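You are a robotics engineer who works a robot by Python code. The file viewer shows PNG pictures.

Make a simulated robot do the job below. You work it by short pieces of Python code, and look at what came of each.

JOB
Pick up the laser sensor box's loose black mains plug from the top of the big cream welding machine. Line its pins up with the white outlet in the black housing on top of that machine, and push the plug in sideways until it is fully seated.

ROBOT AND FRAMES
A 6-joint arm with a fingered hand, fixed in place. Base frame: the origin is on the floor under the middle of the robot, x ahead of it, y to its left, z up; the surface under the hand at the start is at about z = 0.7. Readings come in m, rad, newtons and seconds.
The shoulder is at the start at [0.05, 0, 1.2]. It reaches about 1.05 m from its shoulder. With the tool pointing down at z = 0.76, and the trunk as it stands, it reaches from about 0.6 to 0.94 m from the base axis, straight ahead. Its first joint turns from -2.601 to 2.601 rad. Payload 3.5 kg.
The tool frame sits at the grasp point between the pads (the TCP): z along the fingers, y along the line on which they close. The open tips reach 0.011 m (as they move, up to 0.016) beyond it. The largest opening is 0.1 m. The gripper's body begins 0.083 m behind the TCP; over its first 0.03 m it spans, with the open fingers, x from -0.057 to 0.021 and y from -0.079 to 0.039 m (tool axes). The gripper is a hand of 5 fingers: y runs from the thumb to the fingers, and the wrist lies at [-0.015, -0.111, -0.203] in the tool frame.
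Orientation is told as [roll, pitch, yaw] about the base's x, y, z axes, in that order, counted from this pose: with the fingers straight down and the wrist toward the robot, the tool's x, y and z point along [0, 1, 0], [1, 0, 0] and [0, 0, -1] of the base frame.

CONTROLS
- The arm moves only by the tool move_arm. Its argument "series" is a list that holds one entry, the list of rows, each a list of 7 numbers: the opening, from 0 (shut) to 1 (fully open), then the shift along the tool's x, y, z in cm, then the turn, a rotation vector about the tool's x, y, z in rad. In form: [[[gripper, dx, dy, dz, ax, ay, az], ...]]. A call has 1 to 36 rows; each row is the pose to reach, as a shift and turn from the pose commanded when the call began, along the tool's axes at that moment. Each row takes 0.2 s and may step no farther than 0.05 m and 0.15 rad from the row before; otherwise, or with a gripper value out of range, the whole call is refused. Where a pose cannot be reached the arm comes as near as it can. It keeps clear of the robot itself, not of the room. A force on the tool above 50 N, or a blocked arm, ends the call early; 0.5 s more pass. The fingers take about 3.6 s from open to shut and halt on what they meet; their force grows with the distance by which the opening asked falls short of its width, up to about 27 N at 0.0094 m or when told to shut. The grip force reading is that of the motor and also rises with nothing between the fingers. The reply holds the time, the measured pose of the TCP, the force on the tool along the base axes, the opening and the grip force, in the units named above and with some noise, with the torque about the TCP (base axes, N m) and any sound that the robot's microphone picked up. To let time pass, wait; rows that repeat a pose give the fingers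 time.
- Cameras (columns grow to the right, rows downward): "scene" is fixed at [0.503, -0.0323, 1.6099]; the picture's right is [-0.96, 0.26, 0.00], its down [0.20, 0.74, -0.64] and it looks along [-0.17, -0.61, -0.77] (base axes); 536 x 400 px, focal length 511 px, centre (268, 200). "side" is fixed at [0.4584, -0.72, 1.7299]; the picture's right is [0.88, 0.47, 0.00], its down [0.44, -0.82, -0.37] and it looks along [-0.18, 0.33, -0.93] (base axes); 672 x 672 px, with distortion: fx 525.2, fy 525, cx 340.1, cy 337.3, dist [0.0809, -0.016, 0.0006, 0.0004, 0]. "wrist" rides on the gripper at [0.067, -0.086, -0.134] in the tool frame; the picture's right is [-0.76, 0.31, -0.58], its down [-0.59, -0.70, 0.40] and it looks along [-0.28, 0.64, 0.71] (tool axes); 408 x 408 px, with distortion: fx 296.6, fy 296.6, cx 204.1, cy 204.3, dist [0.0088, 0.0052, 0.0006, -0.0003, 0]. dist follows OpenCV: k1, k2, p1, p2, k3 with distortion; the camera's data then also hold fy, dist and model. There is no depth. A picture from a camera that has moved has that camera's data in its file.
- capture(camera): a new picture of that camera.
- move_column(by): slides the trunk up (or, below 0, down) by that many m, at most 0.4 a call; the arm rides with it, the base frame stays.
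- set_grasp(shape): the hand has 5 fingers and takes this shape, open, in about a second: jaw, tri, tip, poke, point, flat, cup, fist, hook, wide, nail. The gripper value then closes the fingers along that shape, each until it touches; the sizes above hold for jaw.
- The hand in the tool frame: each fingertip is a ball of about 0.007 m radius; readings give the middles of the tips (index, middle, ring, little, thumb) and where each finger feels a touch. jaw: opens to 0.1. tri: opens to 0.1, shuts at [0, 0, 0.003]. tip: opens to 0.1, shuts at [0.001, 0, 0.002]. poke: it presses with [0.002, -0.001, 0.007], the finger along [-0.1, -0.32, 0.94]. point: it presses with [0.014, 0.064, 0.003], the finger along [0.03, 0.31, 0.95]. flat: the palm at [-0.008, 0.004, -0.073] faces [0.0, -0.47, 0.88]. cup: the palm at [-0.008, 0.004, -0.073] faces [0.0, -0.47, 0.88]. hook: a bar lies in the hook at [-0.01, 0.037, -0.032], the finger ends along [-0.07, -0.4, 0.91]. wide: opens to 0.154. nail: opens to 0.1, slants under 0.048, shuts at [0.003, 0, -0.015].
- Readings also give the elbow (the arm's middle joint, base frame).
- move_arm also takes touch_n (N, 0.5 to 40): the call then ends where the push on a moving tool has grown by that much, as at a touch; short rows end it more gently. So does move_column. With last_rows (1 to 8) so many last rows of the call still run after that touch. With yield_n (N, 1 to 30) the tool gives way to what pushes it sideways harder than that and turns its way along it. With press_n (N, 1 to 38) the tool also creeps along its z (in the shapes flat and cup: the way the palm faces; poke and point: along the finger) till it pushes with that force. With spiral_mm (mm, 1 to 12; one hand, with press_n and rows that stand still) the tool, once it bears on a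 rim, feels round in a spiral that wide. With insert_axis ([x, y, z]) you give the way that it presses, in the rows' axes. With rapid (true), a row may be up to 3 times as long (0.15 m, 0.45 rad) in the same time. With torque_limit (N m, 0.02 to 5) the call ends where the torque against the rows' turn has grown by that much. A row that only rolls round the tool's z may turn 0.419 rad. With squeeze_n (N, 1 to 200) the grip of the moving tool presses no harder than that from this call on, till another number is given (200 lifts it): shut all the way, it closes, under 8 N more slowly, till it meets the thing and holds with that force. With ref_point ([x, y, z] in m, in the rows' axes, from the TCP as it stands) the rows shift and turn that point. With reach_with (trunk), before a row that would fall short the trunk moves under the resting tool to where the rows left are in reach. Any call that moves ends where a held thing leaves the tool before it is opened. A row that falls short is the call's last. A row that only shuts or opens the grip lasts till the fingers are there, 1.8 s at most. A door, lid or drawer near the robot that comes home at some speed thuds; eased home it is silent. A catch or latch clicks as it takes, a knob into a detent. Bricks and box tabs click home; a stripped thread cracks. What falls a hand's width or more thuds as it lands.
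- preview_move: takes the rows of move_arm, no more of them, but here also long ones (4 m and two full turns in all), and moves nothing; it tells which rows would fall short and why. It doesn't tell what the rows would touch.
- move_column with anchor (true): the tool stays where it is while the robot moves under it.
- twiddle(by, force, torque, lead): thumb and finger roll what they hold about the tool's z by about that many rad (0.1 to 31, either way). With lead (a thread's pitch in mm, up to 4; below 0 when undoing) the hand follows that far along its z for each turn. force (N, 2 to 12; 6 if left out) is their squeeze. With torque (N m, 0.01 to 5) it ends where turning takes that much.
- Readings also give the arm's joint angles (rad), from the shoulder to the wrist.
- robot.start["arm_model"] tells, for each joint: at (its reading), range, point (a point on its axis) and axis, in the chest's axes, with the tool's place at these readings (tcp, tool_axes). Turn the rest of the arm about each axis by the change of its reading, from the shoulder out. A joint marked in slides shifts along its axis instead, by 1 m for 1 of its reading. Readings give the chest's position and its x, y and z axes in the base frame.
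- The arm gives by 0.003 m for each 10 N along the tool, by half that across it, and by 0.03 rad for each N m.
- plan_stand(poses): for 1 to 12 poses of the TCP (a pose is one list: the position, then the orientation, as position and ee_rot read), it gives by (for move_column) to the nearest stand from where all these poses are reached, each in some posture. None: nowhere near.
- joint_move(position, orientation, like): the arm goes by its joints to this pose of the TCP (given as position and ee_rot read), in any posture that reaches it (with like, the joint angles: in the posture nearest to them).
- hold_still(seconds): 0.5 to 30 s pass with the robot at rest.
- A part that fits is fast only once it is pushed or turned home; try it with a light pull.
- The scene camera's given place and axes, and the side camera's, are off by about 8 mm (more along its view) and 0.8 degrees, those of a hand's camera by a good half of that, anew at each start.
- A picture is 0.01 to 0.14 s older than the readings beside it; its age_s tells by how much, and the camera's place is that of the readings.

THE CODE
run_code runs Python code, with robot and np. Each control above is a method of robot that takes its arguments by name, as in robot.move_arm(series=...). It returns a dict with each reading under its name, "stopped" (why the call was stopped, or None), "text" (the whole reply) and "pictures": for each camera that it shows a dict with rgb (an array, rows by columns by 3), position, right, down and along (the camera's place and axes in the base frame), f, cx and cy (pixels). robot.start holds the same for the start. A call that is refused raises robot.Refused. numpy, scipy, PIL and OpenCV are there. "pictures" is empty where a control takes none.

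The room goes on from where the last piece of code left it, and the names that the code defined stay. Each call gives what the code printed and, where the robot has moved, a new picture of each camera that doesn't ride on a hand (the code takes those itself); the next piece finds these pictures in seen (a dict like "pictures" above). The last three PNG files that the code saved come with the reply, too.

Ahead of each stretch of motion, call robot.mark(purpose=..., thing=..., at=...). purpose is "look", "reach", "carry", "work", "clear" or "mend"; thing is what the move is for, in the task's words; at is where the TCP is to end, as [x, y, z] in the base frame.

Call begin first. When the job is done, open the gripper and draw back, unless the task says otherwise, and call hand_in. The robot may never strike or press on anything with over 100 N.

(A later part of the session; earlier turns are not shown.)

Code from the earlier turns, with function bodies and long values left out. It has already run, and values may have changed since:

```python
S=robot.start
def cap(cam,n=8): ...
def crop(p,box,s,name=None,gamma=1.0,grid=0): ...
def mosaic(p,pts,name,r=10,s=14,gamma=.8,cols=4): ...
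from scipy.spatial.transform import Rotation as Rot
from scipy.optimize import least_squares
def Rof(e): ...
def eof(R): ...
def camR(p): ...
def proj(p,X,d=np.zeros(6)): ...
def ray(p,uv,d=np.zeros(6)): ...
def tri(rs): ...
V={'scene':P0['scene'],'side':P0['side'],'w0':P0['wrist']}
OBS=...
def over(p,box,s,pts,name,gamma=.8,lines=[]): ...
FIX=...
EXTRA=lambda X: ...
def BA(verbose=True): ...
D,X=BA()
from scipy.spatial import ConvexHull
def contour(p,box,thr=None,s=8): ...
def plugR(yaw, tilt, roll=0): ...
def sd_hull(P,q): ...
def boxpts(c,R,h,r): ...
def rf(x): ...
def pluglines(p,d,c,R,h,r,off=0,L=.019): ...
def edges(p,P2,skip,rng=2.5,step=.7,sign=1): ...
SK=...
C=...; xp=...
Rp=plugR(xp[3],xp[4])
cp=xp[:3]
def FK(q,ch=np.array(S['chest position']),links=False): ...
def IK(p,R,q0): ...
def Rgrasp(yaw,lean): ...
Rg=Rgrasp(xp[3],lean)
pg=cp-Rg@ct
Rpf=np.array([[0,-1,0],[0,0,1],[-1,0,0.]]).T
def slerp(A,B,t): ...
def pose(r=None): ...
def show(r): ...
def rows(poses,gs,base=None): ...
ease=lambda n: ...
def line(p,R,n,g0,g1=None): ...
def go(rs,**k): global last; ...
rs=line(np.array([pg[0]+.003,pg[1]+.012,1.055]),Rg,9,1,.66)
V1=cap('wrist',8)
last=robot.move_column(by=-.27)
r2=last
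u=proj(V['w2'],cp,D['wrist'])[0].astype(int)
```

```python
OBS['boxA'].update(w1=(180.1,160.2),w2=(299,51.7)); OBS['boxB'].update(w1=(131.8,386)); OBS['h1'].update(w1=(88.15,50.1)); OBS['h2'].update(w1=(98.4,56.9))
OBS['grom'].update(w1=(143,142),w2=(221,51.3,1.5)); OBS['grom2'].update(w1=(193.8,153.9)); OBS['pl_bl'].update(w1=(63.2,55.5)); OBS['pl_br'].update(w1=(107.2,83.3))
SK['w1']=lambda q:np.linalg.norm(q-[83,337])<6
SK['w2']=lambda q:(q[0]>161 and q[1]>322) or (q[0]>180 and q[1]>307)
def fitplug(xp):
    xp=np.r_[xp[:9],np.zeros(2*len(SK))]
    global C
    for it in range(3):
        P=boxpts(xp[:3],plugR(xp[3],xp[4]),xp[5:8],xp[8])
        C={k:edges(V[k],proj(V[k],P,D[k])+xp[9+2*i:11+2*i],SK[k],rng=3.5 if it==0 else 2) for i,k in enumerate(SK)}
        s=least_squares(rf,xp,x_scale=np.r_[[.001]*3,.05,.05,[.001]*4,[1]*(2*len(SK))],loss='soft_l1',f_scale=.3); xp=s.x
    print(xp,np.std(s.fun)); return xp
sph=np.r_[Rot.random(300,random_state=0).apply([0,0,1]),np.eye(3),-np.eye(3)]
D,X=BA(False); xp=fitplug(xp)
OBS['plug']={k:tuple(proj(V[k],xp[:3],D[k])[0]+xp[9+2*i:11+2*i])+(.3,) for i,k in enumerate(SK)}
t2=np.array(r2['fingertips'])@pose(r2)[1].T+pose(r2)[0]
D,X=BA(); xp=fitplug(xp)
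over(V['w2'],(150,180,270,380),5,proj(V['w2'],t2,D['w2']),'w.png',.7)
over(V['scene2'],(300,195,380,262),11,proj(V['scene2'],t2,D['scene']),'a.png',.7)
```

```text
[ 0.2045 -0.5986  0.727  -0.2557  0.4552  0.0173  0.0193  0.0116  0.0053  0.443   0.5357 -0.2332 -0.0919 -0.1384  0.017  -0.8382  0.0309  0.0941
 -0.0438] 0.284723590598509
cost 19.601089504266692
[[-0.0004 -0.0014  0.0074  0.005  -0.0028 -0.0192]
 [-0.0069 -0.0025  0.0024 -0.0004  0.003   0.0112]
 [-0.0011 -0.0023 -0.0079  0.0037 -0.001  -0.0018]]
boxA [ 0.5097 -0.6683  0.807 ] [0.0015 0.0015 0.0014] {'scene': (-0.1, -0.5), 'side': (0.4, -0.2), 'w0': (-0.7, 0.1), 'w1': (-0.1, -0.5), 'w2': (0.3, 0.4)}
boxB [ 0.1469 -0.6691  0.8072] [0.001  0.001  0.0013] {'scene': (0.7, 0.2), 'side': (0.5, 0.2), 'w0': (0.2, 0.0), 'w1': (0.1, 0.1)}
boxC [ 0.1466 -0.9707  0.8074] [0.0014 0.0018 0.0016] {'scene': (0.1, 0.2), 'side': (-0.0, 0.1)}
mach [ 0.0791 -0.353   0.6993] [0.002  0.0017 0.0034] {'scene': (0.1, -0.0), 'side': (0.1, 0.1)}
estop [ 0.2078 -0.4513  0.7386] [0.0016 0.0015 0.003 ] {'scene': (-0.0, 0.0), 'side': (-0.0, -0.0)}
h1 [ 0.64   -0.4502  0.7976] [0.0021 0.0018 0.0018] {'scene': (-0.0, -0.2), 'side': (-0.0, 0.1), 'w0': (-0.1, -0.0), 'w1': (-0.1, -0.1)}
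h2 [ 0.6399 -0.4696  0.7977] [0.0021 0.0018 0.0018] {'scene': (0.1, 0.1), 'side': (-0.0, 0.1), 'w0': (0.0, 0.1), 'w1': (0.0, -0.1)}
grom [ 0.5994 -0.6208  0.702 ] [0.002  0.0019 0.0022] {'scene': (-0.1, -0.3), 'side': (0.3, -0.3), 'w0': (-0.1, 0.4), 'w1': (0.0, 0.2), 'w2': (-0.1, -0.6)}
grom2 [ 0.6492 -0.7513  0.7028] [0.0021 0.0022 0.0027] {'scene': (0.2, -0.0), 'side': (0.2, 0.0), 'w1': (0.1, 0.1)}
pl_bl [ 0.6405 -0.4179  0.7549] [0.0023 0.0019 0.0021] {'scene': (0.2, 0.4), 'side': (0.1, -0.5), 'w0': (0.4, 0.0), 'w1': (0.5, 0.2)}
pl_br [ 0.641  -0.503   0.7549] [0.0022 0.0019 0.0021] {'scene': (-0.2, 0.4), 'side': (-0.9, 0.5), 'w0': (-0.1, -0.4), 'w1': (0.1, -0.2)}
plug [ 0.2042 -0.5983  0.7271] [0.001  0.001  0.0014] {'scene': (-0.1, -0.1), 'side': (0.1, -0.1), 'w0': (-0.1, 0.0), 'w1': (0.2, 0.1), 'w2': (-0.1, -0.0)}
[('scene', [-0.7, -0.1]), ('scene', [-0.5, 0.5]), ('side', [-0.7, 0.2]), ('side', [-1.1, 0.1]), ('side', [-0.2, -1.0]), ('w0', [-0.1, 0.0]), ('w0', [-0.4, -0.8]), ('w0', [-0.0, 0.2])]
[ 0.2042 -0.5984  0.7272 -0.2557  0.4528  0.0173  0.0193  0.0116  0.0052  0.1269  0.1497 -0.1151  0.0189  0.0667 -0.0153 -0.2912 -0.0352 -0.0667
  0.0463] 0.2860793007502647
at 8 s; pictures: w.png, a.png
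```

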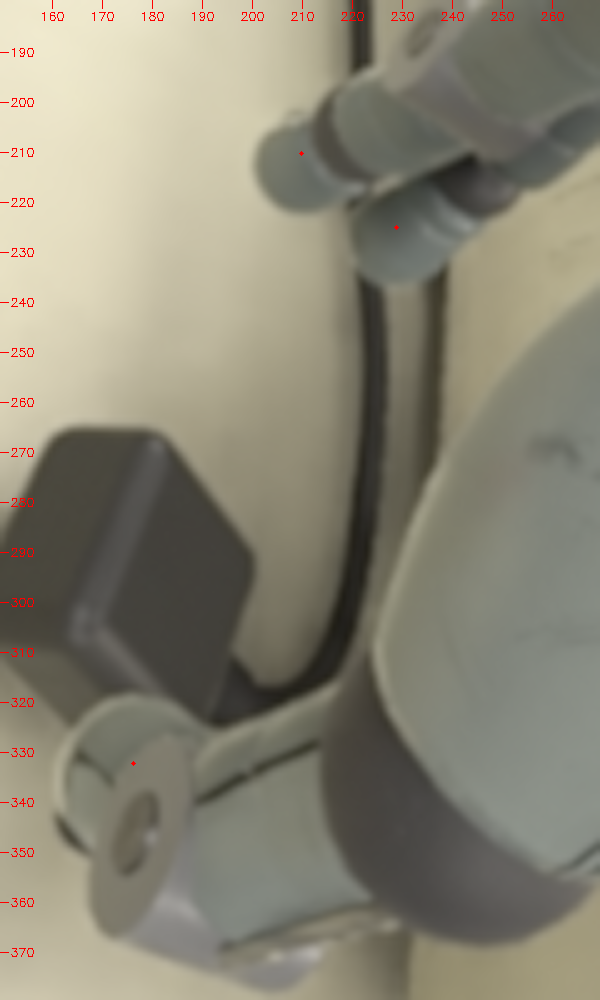

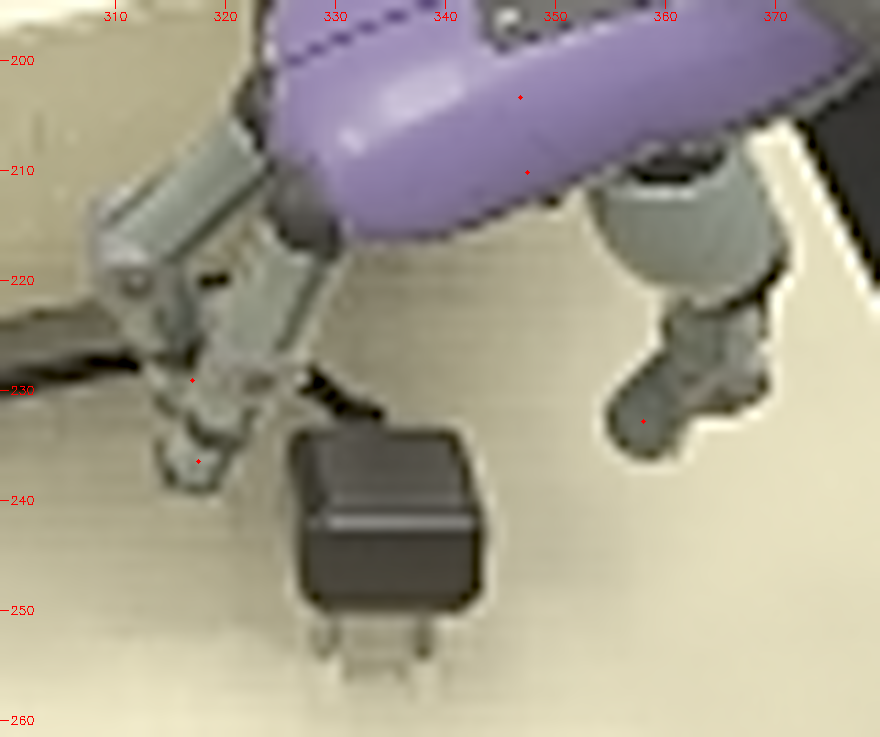

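```python
Rp=plugR(xp[3],xp[4]); cp=xp[:3]; hp=xp[5:8]
Rg=Rgrasp(xp[3],.015); ct=np.array([.0015,-.001,.0053]); pg=cp-Rg@ct; print(pg,eof(Rg))
robot.mark(purpose='reach',thing='black mains plug',at=pg.tolist())
go(line(pg,Rg,7,.66,.5),touch_n=8)
V['w3']=cap('wrist',8); r3=last
over(V['w3'],(150,180,290,340),6,[],'w.png',.6,pluglines(V['w3'],D['wrist'],cp,Rp,hp,xp[8]))
p,R=pose(); print('tips in plug frame',(np.array(last['fingertips'])@R.T+p-cp)@Rp)
```

```text
[ 0.2049 -0.6     0.7325] [-0.015   0.     -0.2557]
{'stopped': None, 'clock': 10.4, 'position': [0.203, -0.5991, 0.731], 'ee_rot': [-0.02, 0.004, -0.251], 'contact_force': [-0.3, 0.2, -0.7], 'torque': [0.01, 0.02, 0.0], 'gripper_width': 0.0548, 'finger_force': 0.1, 'shape': 'tri', 'fingertips': [[0.0076, 0.0341, 0.0038], [-0.0094, 0.0311, 0.0038], [-0.0228, -0.0169, -0.041], [-0.0326, -0.0159, -0.0481], [0.0, -0.0327, 0.003]], 'joint angles': [1.494, 1.585, 0.0, 0.103, 0.611, -1.374, -1.307], "joints allow a turn about the tool's z of": [3.142, -1.047], 'trunk travel left (down, up)': [-0.425, 0.285], 'chest position': [-0.0006, -0.0001, 0.9272]}
tips in plug frame [[ 0.033   0.0059 -0.0032]
 [ 0.0301 -0.0093  0.0046]
 [-0.0177 -0.0009  0.0508]
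 [-0.0166 -0.0064  0.0616]
 [-0.0337 -0.0007  0.0014]]
at 10 s; pictures: scene, side, w.png
```

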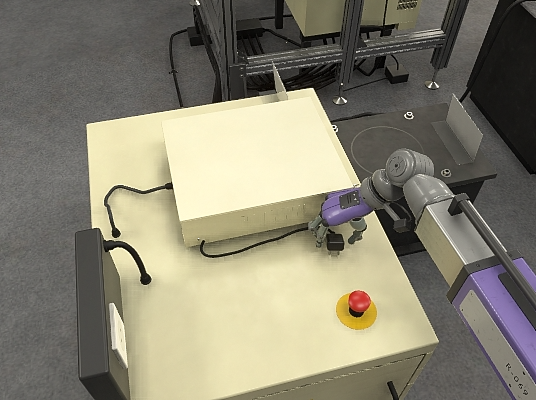

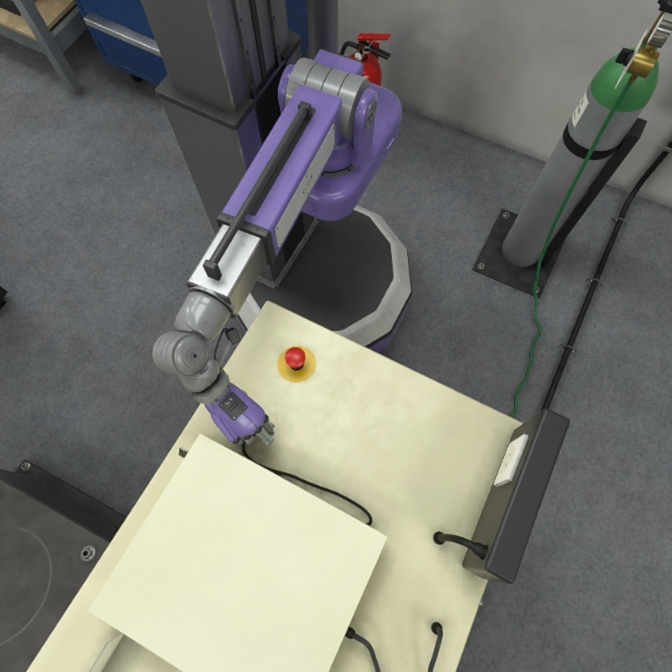

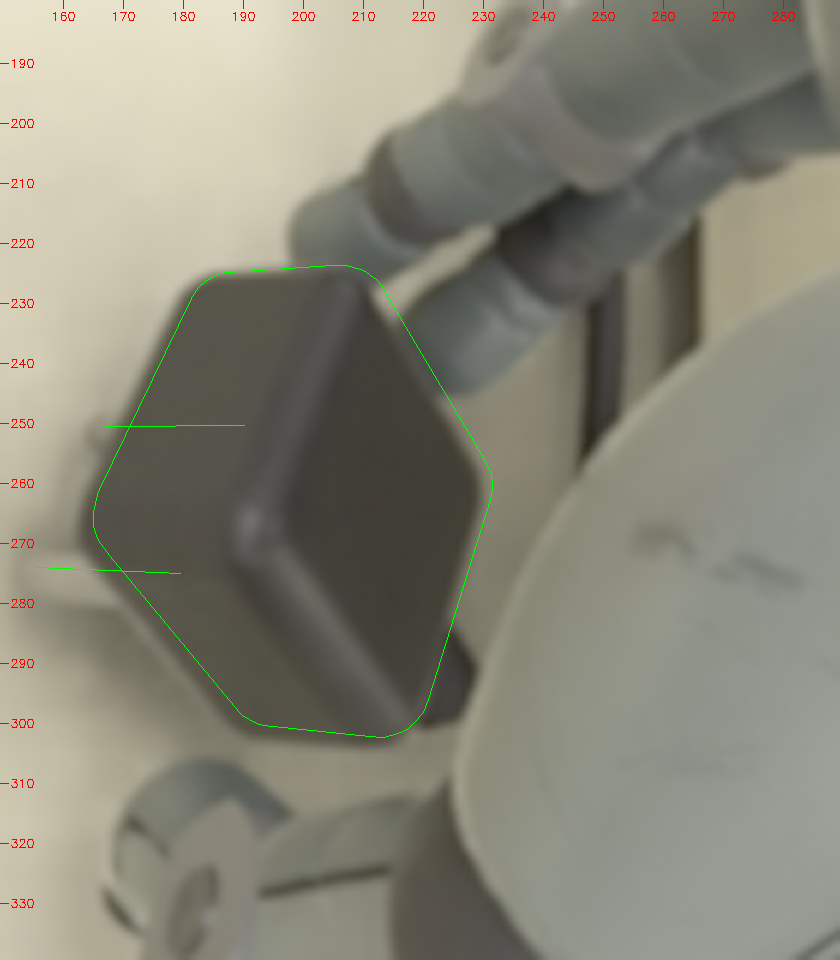

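```python
go([[0,0,0,0,0,0,0]]*2); r4=last
V['w4']=cap('wrist',8)
over(V['w4'],(140,180,280,340),6,[],'w.png',.6,pluglines(V['w4'],D['wrist'],cp,Rp,hp,xp[8]))
p,R=pose(); print('tips in plug frame',(np.array(last['fingertips'])@R.T+p-cp)@Rp)
```

```text
{'stopped': None, 'clock': 12.6, 'position': [0.2031, -0.5991, 0.7311], 'ee_rot': [-0.02, 0.002, -0.25], 'contact_force': [0.6, -0.6, -0.1], 'mean force': [0.53, 0.07, 0.16], 'torque': [-0.03, -0.03, 0.0], 'gripper_width': 0.0265, 'finger_force': 26.9, 'shape': 'tri', 'fingertips': [[0.0083, 0.0226, 0.0034], [-0.0077, 0.0212, 0.0047], [-0.0231, -0.0208, -0.0508], [-0.0312, -0.0179, -0.0593], [0.0013, -0.0226, 0.0029]], 'touch': [[0.0073, 0.0178, 0.0035], [-0.0077, 0.0169, 0.0057], None, None, [0.0016, -0.0185, 0.0032]], 'joint angles': [1.494, 1.585, 0.0, 0.103, 0.611, -1.374, -1.309], "joints allow a turn about the tool's z of": [3.142, -1.047], 'trunk travel left (down, up)': [-0.425, 0.285], 'chest position': [-0.0005, -0.0001, 0.9272]}
tips in plug frame [[ 0.0216  0.0068 -0.003 ]
 [ 0.0203 -0.0081  0.0032]
 [-0.0215  0.0033  0.0598]
 [-0.0185 -0.      0.071 ]
 [-0.0235  0.0006  0.0009]]
at 13 s; pictures: scene, side, w.png
```

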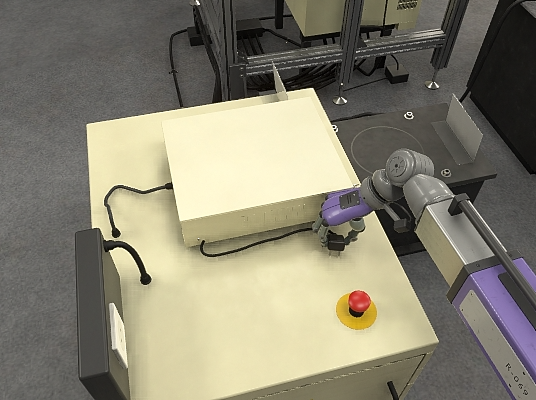

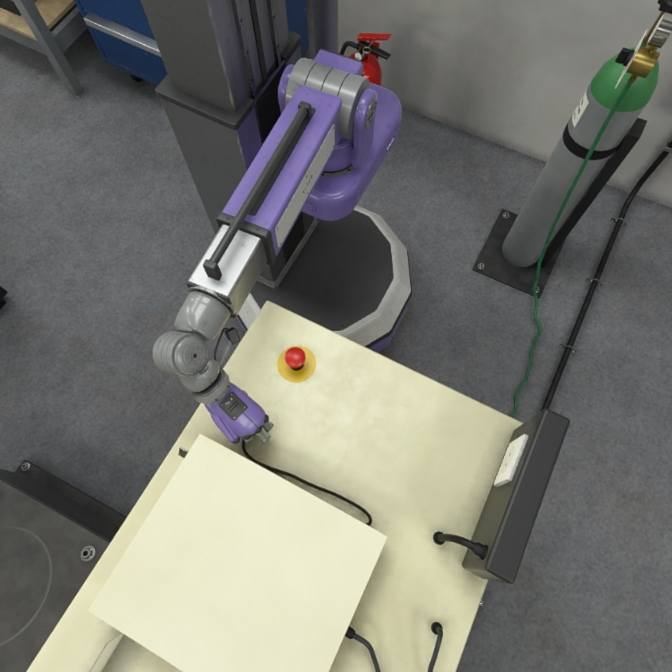

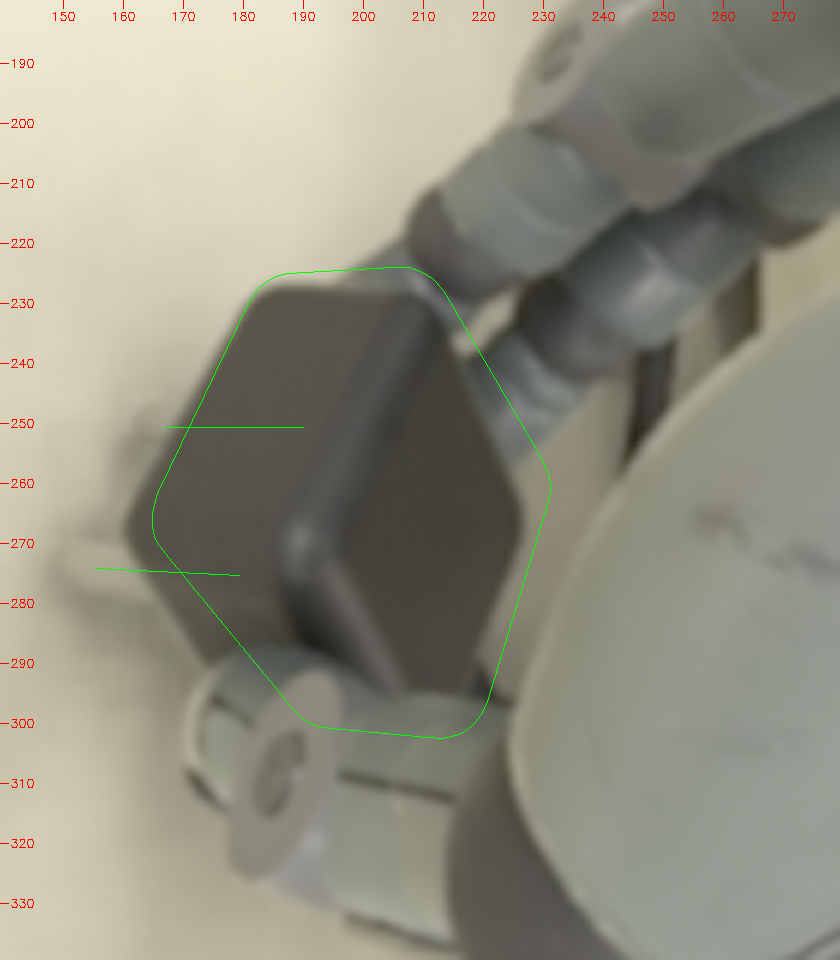

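```python
ang=np.linspace(0,2*np.pi,32,endpoint=False); el=np.linspace(0,np.pi/2,5)
def shape(h,r,e):
    out=[]
    for sz in(-1,1):
        for a in el:
            for sx in(-1,1):
                for sy in(-1,1):
                    t=np.linspace(0,np.pi/2,7); rr=r-e+e*np.cos(a)
                    out.append(np.c_[sx*(h[0]-r+rr*np.cos(t)),sy*(h[1]-r+rr*np.sin(t)),np.full(7,sz*(h[2]-e+e*np.sin(a)))])
    return np.vstack(out)
SK['w3']=lambda q:(q[0]>216 and q[1]>281)
D,X=BA(False)
x=np.r_[xp[:9],.003,0,np.zeros(2*len(SK))]
for it in range(3):
    P=x[:3]+shape(x[5:8],x[8],x[9])@plugR(x[3],x[4],x[10]).T
    C={k:edges(V[k],proj(V[k],P,D[k])+x[11+2*i:13+2*i],SK[k],rng=3.5 if it==0 else 1.5) for i,k in enumerate(SK)}
    def f(x):
        P=x[:3]+shape(x[5:8],x[8],x[9])@plugR(x[3],x[4],x[10]).T
        return np.concatenate([sd_hull(proj(V[k],P,D[k])+x[11+2*i:13+2*i],C[k]) for i,k in enumerate(SK)]+[x[11:]*.5])
    s=least_squares(f,x,x_scale=np.r_[[.001]*3,.05,.05,[.001]*5,.05,[1]*(2*len(SK))],loss='soft_l1',f_scale=.2); x=s.x
print(x,np.std(s.fun),np.median(np.abs(s.fun)))
xs=x; BODY=shape(x[5:8],x[8],x[9]); hp=x[5:8]
OBS['plug']={k:tuple(proj(V[k],x[:3],D[k])[0]+x[11+2*i:13+2*i])+(.3,) for i,k in enumerate(SK)}
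FIX+=[('scene',t2[0],(317,236.3),.7),('scene',t2[4],(358,232.7),.7),('w2',t2[0],(209.7,212.6),1.5),('w2',t2[1],(229.2,227),1.5)]
D,X=BA(); cp=X['plug']; Rp=plugR(x[3],x[4],x[10])
def PL2(p,d,c,R,L=.019):
    P=proj(p,c+BODY@R.T,d); H_=P[ConvexHull(P).vertices]; ls=list(zip(H_,np.roll(H_,-1,0)))
    for s_ in(-1,1): ls.append(proj(p,c+np.array([[s_*.0095,0,-hp[2]],[s_*.0095,0,-hp[2]-L]])@R.T,d))
    return ls
def fitpose(c,R,views,sig=.002,extra=None,rng0=5):
    c0=c.copy(); x=np.zeros(6)
    for it in range(4):
        P=c+x[:3]+BODY@(R@Rot.from_rotvec(x[3:]).as_matrix()).T
        Cs=[edges(p,proj(p,P,d),sk,rng=rng0 if it==0 else 2.5 if it==1 else 1.5) for p,d,sk in views]
        def f(x):
            Rn=R@Rot.from_rotvec(x[3:]).as_matrix(); P=c+x[:3]+BODY@Rn.T
            return np.concatenate([sd_hull(proj(p,P,d),q) for (p,d,sk),q in zip(views,Cs)]+[x[:3]/sig]+([extra(c+x[:3],Rn)] if extra else []))
        s=least_squares(f,x,x_scale=[.001]*3+[.05]*3,loss='soft_l1',f_scale=.2); x=s.x
    print('fit',x,np.median(np.abs(s.fun)),np.std(s.fun))
    return c+x[:3],R@Rot.from_rotvec(x[3:]).as_matrix(),Cs
skh=lambda q:q[1]>287 or (q[0]>194 and q[1]<258)
c4,R4,Cs=fitpose(cp,Rp,[(V['w4'],D['w3'],skh)])
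over(V['w4'],(140,200,250,320),8,Cs[0],'w.png',.6,PL2(V['w4'],D['w3'],c4,R4))
over(V['w3'],(140,200,250,320),8,C['w3'],'a.png',.6,PL2(V['w3'],D['w3'],cp,Rp))
p,R=pose(); ct=R.T@(c4-p); Rt=R.T@R4; print(ct,'\n',Rt,'\n',(np.array(last['fingertips'])-ct)@Rt)
```

```text
[ 0.2028 -0.5973  0.7315 -0.2551  0.4458  0.0172  0.0192  0.0117  0.0052  0.0059  0.0038 -0.9259  1.0831  0.5746  1.3137  0.9771  0.9508 -0.0985
 -0.6103 -1.4287 -0.311  -4.4925  1.4893] 0.26161160210607814 0.10115902612708191
cost 23.45572297655628
[[-0.0007 -0.0017  0.0061  0.0043 -0.0026 -0.0193]
 [-0.0067 -0.0022  0.0015  0.0003  0.0033  0.0112]
 [-0.0009 -0.0031 -0.0084  0.0031 -0.0018 -0.0013]]
boxA [ 0.5101 -0.668   0.807 ] [0.0012 0.0012 0.0012] {'scene': (-0.1, -0.5), 'side': (0.4, -0.2), 'w0': (-0.7, 0.1), 'w1': (-0.1, -0.6), 'w2': (0.4, 0.5)}
boxB [ 0.1469 -0.6687  0.8072] [0.0008 0.0009 0.0012] {'scene': (0.7, 0.2), 'side': (0.6, 0.1), 'w0': (0.3, 0.1), 'w1': (0.1, 0.1)}
boxC [ 0.1467 -0.9706  0.8073] [0.0013 0.0017 0.0015] {'scene': (0.0, 0.1), 'side': (-0.0, 0.0)}
mach [ 0.079  -0.3522  0.6993] [0.0017 0.0014 0.0032] {'scene': (0.1, -0.0), 'side': (0.1, 0.1)}
estop [ 0.2078 -0.4506  0.7385] [0.0013 0.0012 0.0028] {'scene': (-0.1, 0.0), 'side': (-0.0, -0.0)}
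h1 [ 0.6405 -0.4497  0.7976] [0.0016 0.0015 0.0015] {'scene': (-0.0, -0.2), 'side': (-0.0, 0.1), 'w0': (-0.1, -0.0), 'w1': (-0.1, -0.1)}
h2 [ 0.6405 -0.4691  0.7976] [0.0016 0.0015 0.0015] {'scene': (0.0, 0.1), 'side': (-0.0, 0.1), 'w0': (0.1, 0.1), 'w1': (-0.0, -0.0)}
grom [ 0.5998 -0.6204  0.7018] [0.0016 0.0015 0.0019] {'scene': (-0.1, -0.3), 'side': (0.3, -0.3), 'w0': (-0.0, 0.4), 'w1': (0.0, 0.2), 'w2': (0.0, -0.4)}
grom2 [ 0.6497 -0.751   0.7025] [0.0017 0.0019 0.0024] {'scene': (0.2, -0.0), 'side': (0.2, 0.0), 'w1': (0.1, 0.1)}
pl_bl [ 0.641  -0.4174  0.7549] [0.0018 0.0016 0.0018] {'scene': (0.2, 0.4), 'side': (0.1, -0.5), 'w0': (0.4, 0.0), 'w1': (0.4, 0.2)}
pl_br [ 0.6416 -0.5026  0.7548] [0.0017 0.0016 0.0018] {'scene': (-0.2, 0.4), 'side': (-0.9, 0.5), 'w0': (-0.0, -0.5), 'w1': (0.0, -0.2)}
plug [ 0.2042 -0.5978  0.727 ] [0.0007 0.0008 0.0011] {'scene': (-0.1, -0.1), 'side': (0.1, -0.0), 'w0': (-0.1, 0.1), 'w1': (0.2, 0.0), 'w2': (-0.3, 0.1), 'w3': (0.1, -0.1)}
[('scene', [-0.7, -0.1]), ('scene', [-0.7, 0.6]), ('side', [-0.7, 0.3]), ('side', [-1.1, 0.2]), ('side', [-0.2, -1.0]), ('w0', [-0.2, 0.6]), ('w0', [-0.5, -0.3]), ('w0', [-0.2, 0.6]), ('scene', [0.4, -0.1]), ('scene', [-0.1, -0.1]), ('w2', [0.5, -1.7]), ('w2', [-0.1, -1.2])]
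fit [-0.0035  0.0032  0.0029  0.0968 -0.0573 -0.0313] 0.09412399040619307 0.25348714631609975
[ 0.0038 -0.0034  0.0011] 
 [[-0.0588  0.8449 -0.5316]
 [ 0.9977  0.0321 -0.0593]
 [-0.033  -0.5339 -0.8449]] 
 [[ 0.0256  0.0034 -0.0058]
 [ 0.0251 -0.0109  0.0017]
 [-0.014   0.0044  0.0592]
 [-0.0104  0.0022  0.0706]
 [-0.019  -0.0037  0.001 ]]
at 13 s; pictures: w.png, a.png
```

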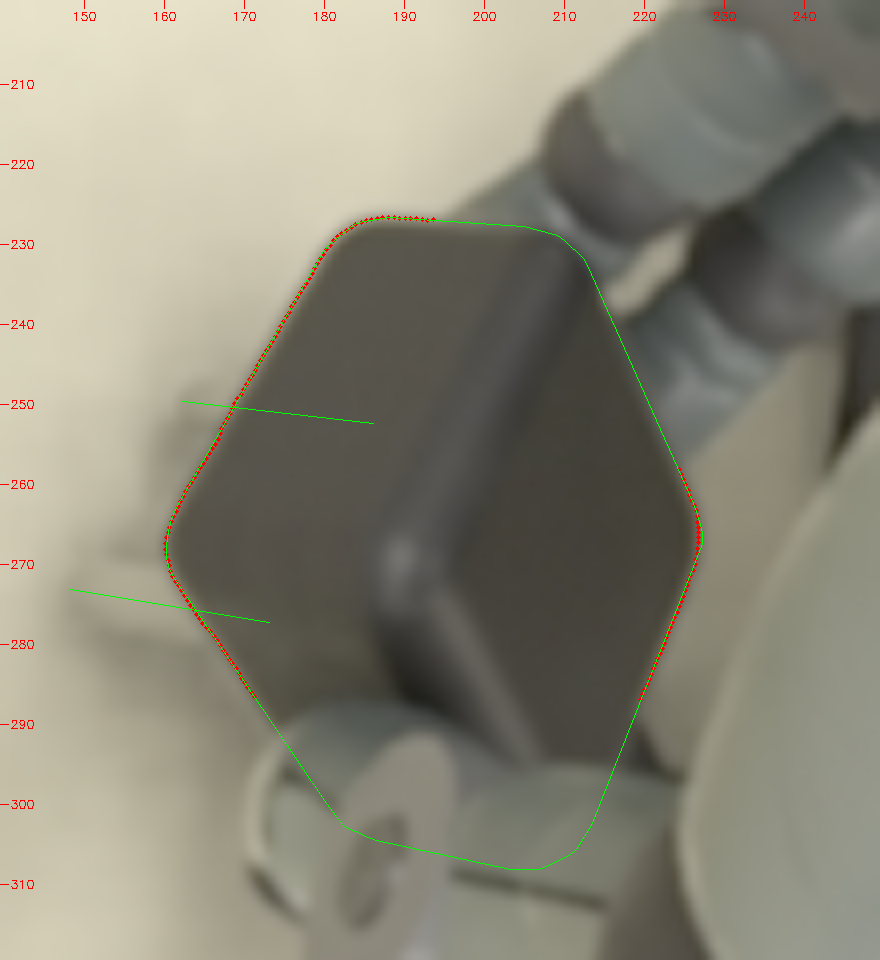

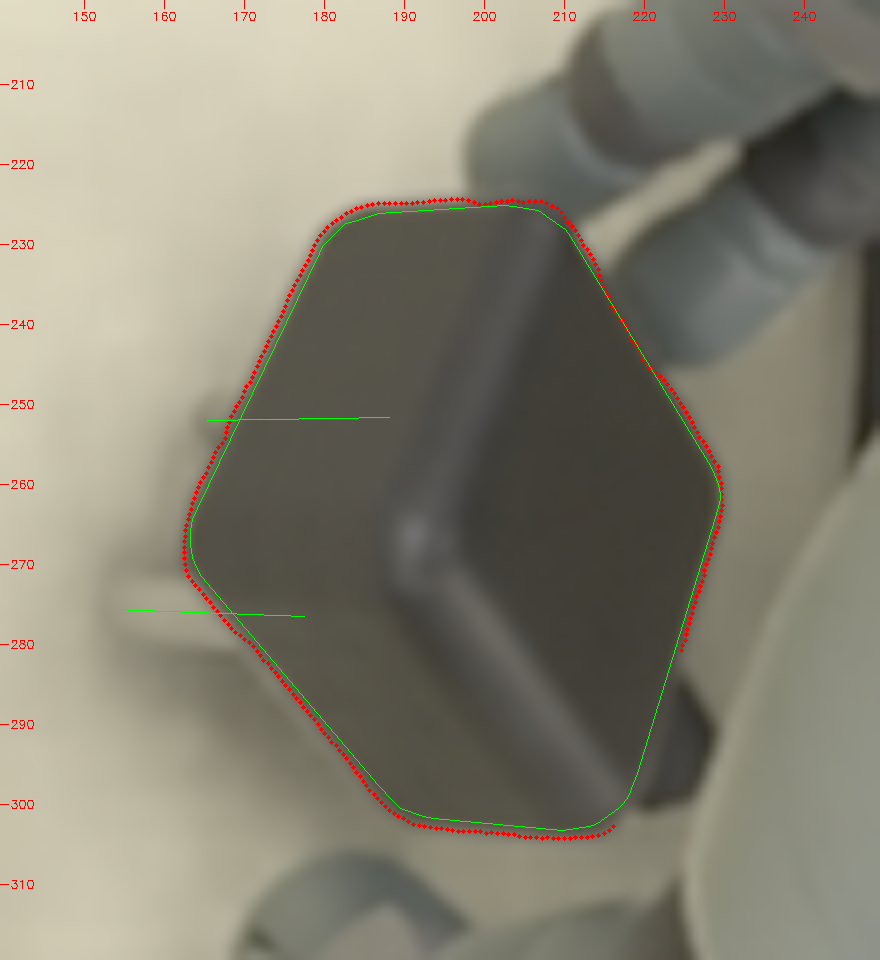

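```python
x=np.r_[cp,xs[3:5],.018,.020,.012,.005,.004,0,np.zeros(2*len(SK)),.3,.3,.3]
def f(x):
    P=x[:3]+shape(x[5:8],x[8],x[9])@plugR(x[3],x[4],x[10]).T
    return np.concatenate([sd_hull(proj(V[k],P,D[k])+x[11+2*i:13+2*i],C[k])+x[-3+min(i,2)] for i,k in enumerate(SK)]+[x[11:-3]*.5,(x[:3]-cp)/1e-5])
s=least_squares(f,x,x_scale=np.r_[[.001]*3,.05,.05,[.001]*5,.05,[1]*(2*len(SK)+3)],loss='soft_l1',f_scale=.2); x=s.x
print(x,np.std(s.fun),np.median(np.abs(s.fun)))
xs=x; BODY=shape(x[5:8],x[8],x[9]); hp=x[5:8]; Rp=plugR(x[3],x[4],x[10]); BIAS={536:x[-3],672:x[-2],408:x[-1]}
def fitpose(c,R,views,sig=.003,extra=None,rng0=5):
    x=np.zeros(6)
    for it in range(4):
        P=c+x[:3]+BODY@(R@Rot.from_rotvec(x[3:]).as_matrix()).T
        Cs=[edges(p,proj(p,P,d),sk,rng=(rng0 if it==0 else 2.5 if it==1 else 1.5) if p['rgb'].shape[1]==408 else 1.5) for p,d,sk in views]
        def f(x):
            Rn=R@Rot.from_rotvec(x[3:]).as_matrix(); P=c+x[:3]+BODY@Rn.T
            return np.concatenate([sd_hull(proj(p,P,d),q)+BIAS[p['rgb'].shape[1]] for (p,d,sk),q in zip(views,Cs)]+[x[:3]/sig]+([extra(c+x[:3],Rn)] if extra else []))
        s=least_squares(f,x,x_scale=[.001]*3+[.05]*3,loss='soft_l1',f_scale=.2); x=s.x
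    print('fit',x,np.median(np.abs(s.fun)),np.std(s.fun))
    return c+x[:3],R@Rot.from_rotvec(x[3:]).as_matrix(),Cs
def touchres(r):
    p,R=pose(r); T=np.array([r['touch'][i] for i in(0,1,4)])@R.T+p
    return lambda c,Rn:(((T-c)@Rn)[:,0]-np.array([1,1,-1])*hp[0])/.0006
c4,R4,Cs=fitpose(cp,Rp,[(V['w4'],D['w3'],skh)],extra=touchres(last))
over(V['w4'],(140,200,250,320),8,Cs[0],'w.png',.6,PL2(V['w4'],D['w3'],c4,R4))
sc=cap('scene',8); over(sc,(310,215,365,270),16,[],'a.png',.6,PL2(sc,D['scene'],c4,R4))
p,R=pose(); ct=R.T@(c4-p); Rt=R.T@R4; print(ct,'\n',Rt,'\n',(np.array(last['fingertips'])-ct)@Rt, touchres(last)(c4,R4))
```

```text
[ 0.2042 -0.5978  0.727  -0.2567  0.4522  0.0181  0.0202  0.0121  0.0059  0.006   0.0139  0.084   0.0959 -0.1586  0.1536  0.1655 -0.0911 -0.222
 -0.0765  0.3091 -0.0902  0.001   0.0685  0.3434  0.2415  0.626 ] 0.2262064852249799 0.11252985193199982
fit [-0.0015  0.0006 -0.0011  0.084  -0.0698 -0.0263] 0.0758009042534441 0.1639015964124991
[ 0.0018 -0.0009  0.0053] 
 [[-0.0576  0.8485 -0.526 ]
 [ 0.9976  0.0292 -0.062 ]
 [-0.0373 -0.5284 -0.8482]] 
 [[ 0.0231  0.0072 -0.0033]
 [ 0.0226 -0.0072  0.0041]
 [-0.0163  0.0079  0.0619]
 [-0.0127  0.0056  0.0732]
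 [-0.0215  0.0002  0.0036]] [0.5814 0.387  0.9615]
at 13 s; pictures: w.png, a.png
```

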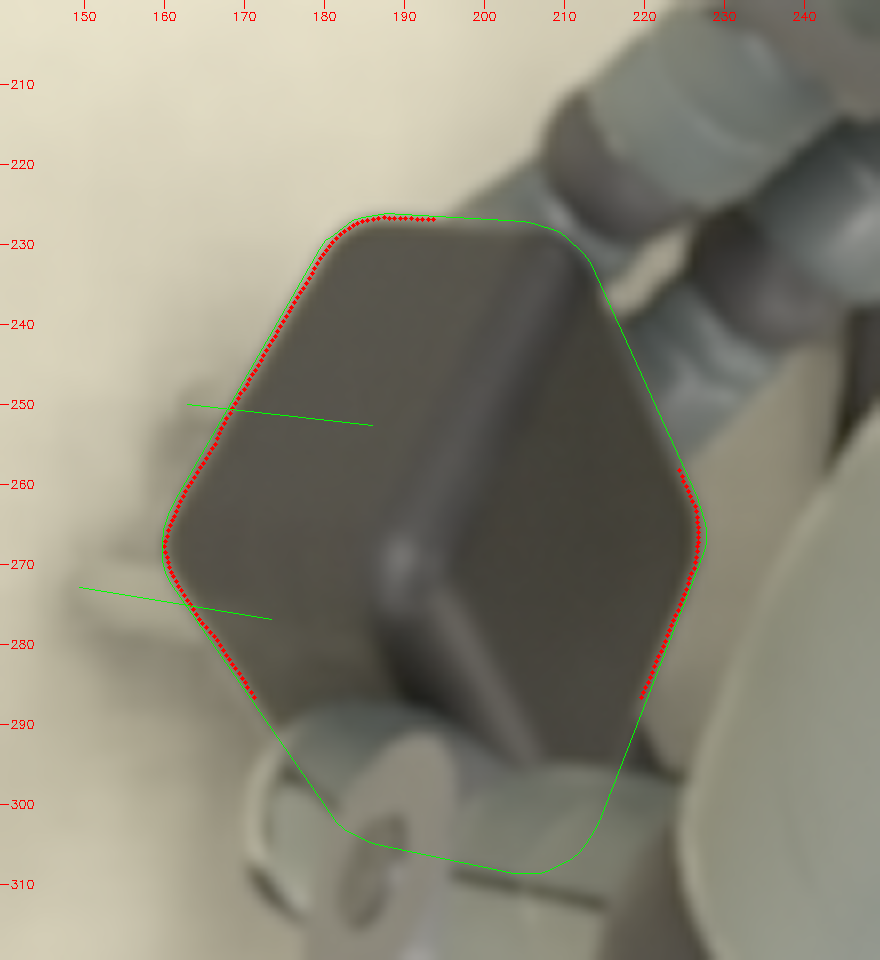

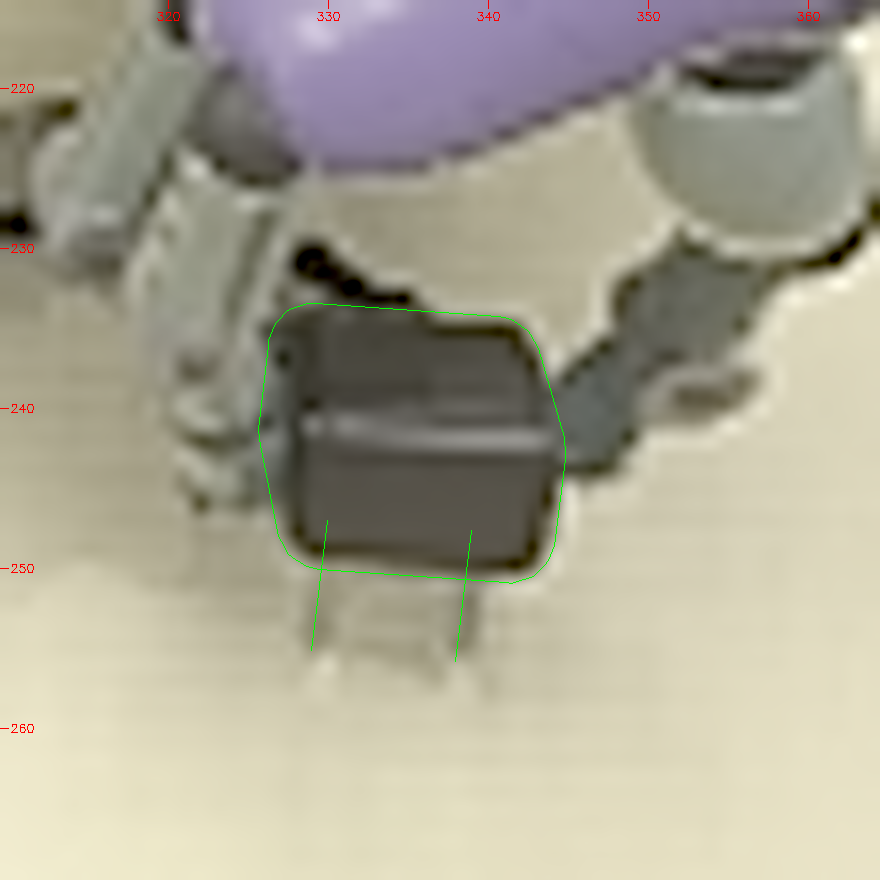

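```python
H=(X['h1']+X['h2'])/2; Rf=Rpf@Rt.T
def tcp_for(gap): return H-[.012+.019+gap,0,0]-Rf@ct
ppre=tcp_for(.018); p0,B=pose(); print(ppre,eof(Rf))
cps=np.array([p0,p0+[0,.005,.09],[.36,-.57,.82],ppre+[-.07,-.015,0.],ppre])
from math import comb
n=26; ts=ease(n); poses=[]
for t in ts:
    p=sum(comb(4,i)*t**i*(1-t)**(4-i)*cps[i] for i in range(5)); u=np.clip((t-.1)/.9,0,1); u=.5*u+.5*u*u*(3-2*u)
    poses.append((p,slerp(B,Rf,u)))
q=np.array(last['joint angles']); dzc=np.array(last['chest position'])-S['chest position']
for p,R in poses:
    q,e=IK(p-dzc,R,q); print(p,q)
rs=rows(poses,[0]*n); print(np.abs(np.linalg.norm(np.diff(np.array(rs)[:,4:],axis=0),axis=1)).max()); print(robot.preview_move(series=[rs])['text'])
```

```text
[ 0.5861 -0.4606  0.7988] [ 1.0139 -0.0292 -1.5087]
[ 0.2031 -0.599   0.7326] [ 1.4977  1.5846  0.      0.1051  0.6133 -1.3757 -1.3117]
[ 0.2034 -0.5987  0.737 ] [ 1.4972  1.592   0.      0.1049  0.6124 -1.3815 -1.3069]
[ 0.2043 -0.5982  0.7436] [ 1.4955  1.6034 -0.      0.1046  0.6109 -1.3898 -1.2988]
[ 0.2068 -0.5973  0.7519] [ 1.4913  1.6176 -0.      0.1043  0.6086 -1.399  -1.2871]
[ 0.2113 -0.5959  0.7611] [ 1.4832  1.6333 -0.      0.1038  0.6056 -1.4074 -1.2713]
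[ 0.2188 -0.5939  0.7705] [ 1.4761  1.6464  0.      0.1029  0.6166 -1.4098 -1.2288]
[ 0.2296 -0.5909  0.7795] [ 1.4657  1.6573 -0.      0.1012  0.6333 -1.4053 -1.1705]
[ 0.244  -0.5869  0.7877] [ 1.4511  1.665   0.      0.0983  0.6545 -1.3917 -1.0979]
[ 0.2622 -0.5817  0.7947] [ 1.4315  1.6689 -0.      0.0939  0.6793 -1.3668 -1.0114]
[ 0.2838 -0.575   0.8002] [ 1.4065  1.6685  0.      0.0876  0.7062 -1.3286 -0.9124]
[ 0.3085 -0.5671  0.8043] [ 1.3757  1.6634 -0.      0.0794  0.7333 -1.2762 -0.8031]
[ 0.3355 -0.5578  0.8068] [ 1.3386  1.6538 -0.      0.0694  0.7583 -1.2091 -0.6857]
[ 0.3641 -0.5474  0.8081] [ 1.295   1.6401  0.      0.0582  0.7789 -1.1285 -0.5627]
[ 0.3934 -0.5362  0.8083] [ 1.2453  1.6232  0.      0.0466  0.7926 -1.0365 -0.4358]
[ 0.4225 -0.5247  0.8076] [ 1.1902  1.6041 -0.      0.0356  0.7971 -0.9367 -0.3062]
[ 0.4506 -0.5131  0.8064] [ 1.1317  1.5841  0.      0.0263  0.79   -0.8339 -0.1742]
[ 0.4768 -0.5021  0.8049] [ 1.0722  1.5646 -0.      0.0193  0.7691 -0.7336 -0.0398]
[ 0.5007 -0.4921  0.8033] [ 1.0145  1.5469 -0.      0.0148  0.7328 -0.641   0.0971]
[ 0.5217 -0.4833  0.8019] [ 0.9615  1.5317  0.      0.0128  0.681  -0.5606  0.2354]
[ 0.5397 -0.476   0.8007] [ 0.9154  1.5197  0.      0.0128  0.6163 -0.4952  0.372 ]
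[ 0.5545 -0.4703  0.7999] [ 0.8773  1.5107  0.      0.0141  0.5449 -0.4456  0.5009]
[ 0.5663 -0.4662  0.7993] [ 0.8475  1.5044  0.      0.0162  0.475  -0.4104  0.6147]
[ 0.5751 -0.4634  0.799 ] [ 0.8258  1.5003 -0.      0.0184  0.4146 -0.3872  0.7068]
[ 0.5812 -0.4617  0.7989] [ 0.8112  1.4978  0.      0.0204  0.3692 -0.373   0.7732]
[ 0.5849 -0.4609  0.7988] [ 0.8028  1.4966 -0.      0.0217  0.3414 -0.3655  0.8131]
[ 0.5861 -0.4606  0.7988] [ 0.8001  1.4962  0.      0.0222  0.3319 -0.3631  0.8265]
0.1254480779642465
every row is in reach
fingertips at the last pose, as now bent (base frame): [[0.596, -0.486, 0.807], [0.589, -0.485, 0.793], [0.532, -0.447, 0.808], [0.52, -0.45, 0.806], [0.59, -0.441, 0.801]]
at 13 s; pictures: scene, side
```

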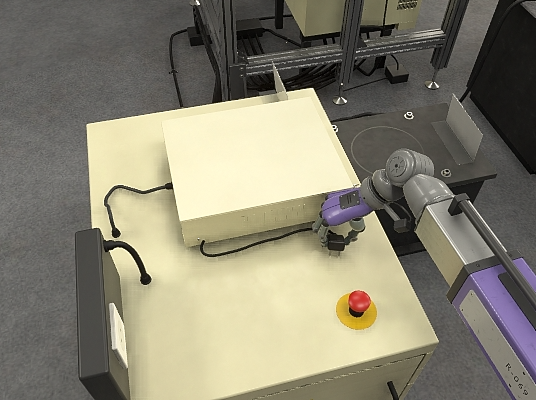

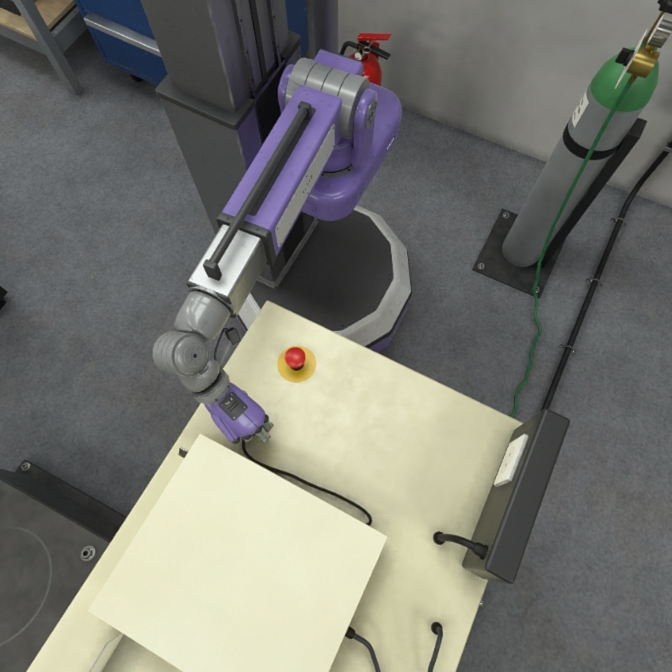

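```python
robot.mark(purpose='carry',thing='black mains plug to the white outlet',at=ppre.tolist())
go(rs); r5=last
V['w5']=cap('wrist',12); V['scene5']=cap('scene',10); V['side5']=cap('side',10)
p,R=pose(); c5=p+R@ct; R5=R@Rt
over(V['w5'],(80,150,280,330),5,proj(V['w5'],[X['h1'],X['h2'],X['pl_bl'],X['pl_br']],D['wrist']),'w.png',.7,PL2(V['w5'],D['wrist'],c5,R5))
over(V['scene5'],(100,295,185,365),11,proj(V['scene5'],[X['h1'],X['h2']],D['scene']),'a.png',.7,PL2(V['scene5'],D['scene'],c5,R5))
over(V['side5'],(450,415,535,490),11,proj(V['side5'],[X['h1'],X['h2']],D['side']),'b.png',.7,PL2(V['side5'],D['side'],c5,R5))
```

```text
{'stopped': None, 'clock': 18.1, 'position': [0.5902, -0.4636, 0.8024], 'ee_rot': [1.016, -0.027, -1.511], 'contact_force': [-0.6, -0.2, -0.2], 'torque': [0.0, 0.04, -0.02], 'gripper_width': 0.0255, 'finger_force': 27.1, 'shape': 'tri', 'fingertips': [[0.0079, 0.0222, 0.0032], [-0.0092, 0.0208, 0.0051], [-0.0229, -0.0185, -0.0547], [-0.0325, -0.0167, -0.0619], [-0.0017, -0.0238, 0.0025]], 'touch': [[0.0075, 0.0173, 0.0024], [-0.0095, 0.0168, 0.0057], None, None, [-0.0016, -0.0191, 0.0033]], 'joint angles': [0.798, 1.503, 0.0, 0.024, 0.312, -0.368, 0.852], "joints allow a turn about the tool's z of": [2.618, 0.0], 'trunk travel left (down, up)': [-0.425, 0.285], 'chest position': [-0.0003, 0.0004, 0.9275]}
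at 18 s; pictures: scene, side, w.png, a.png, b.png
```

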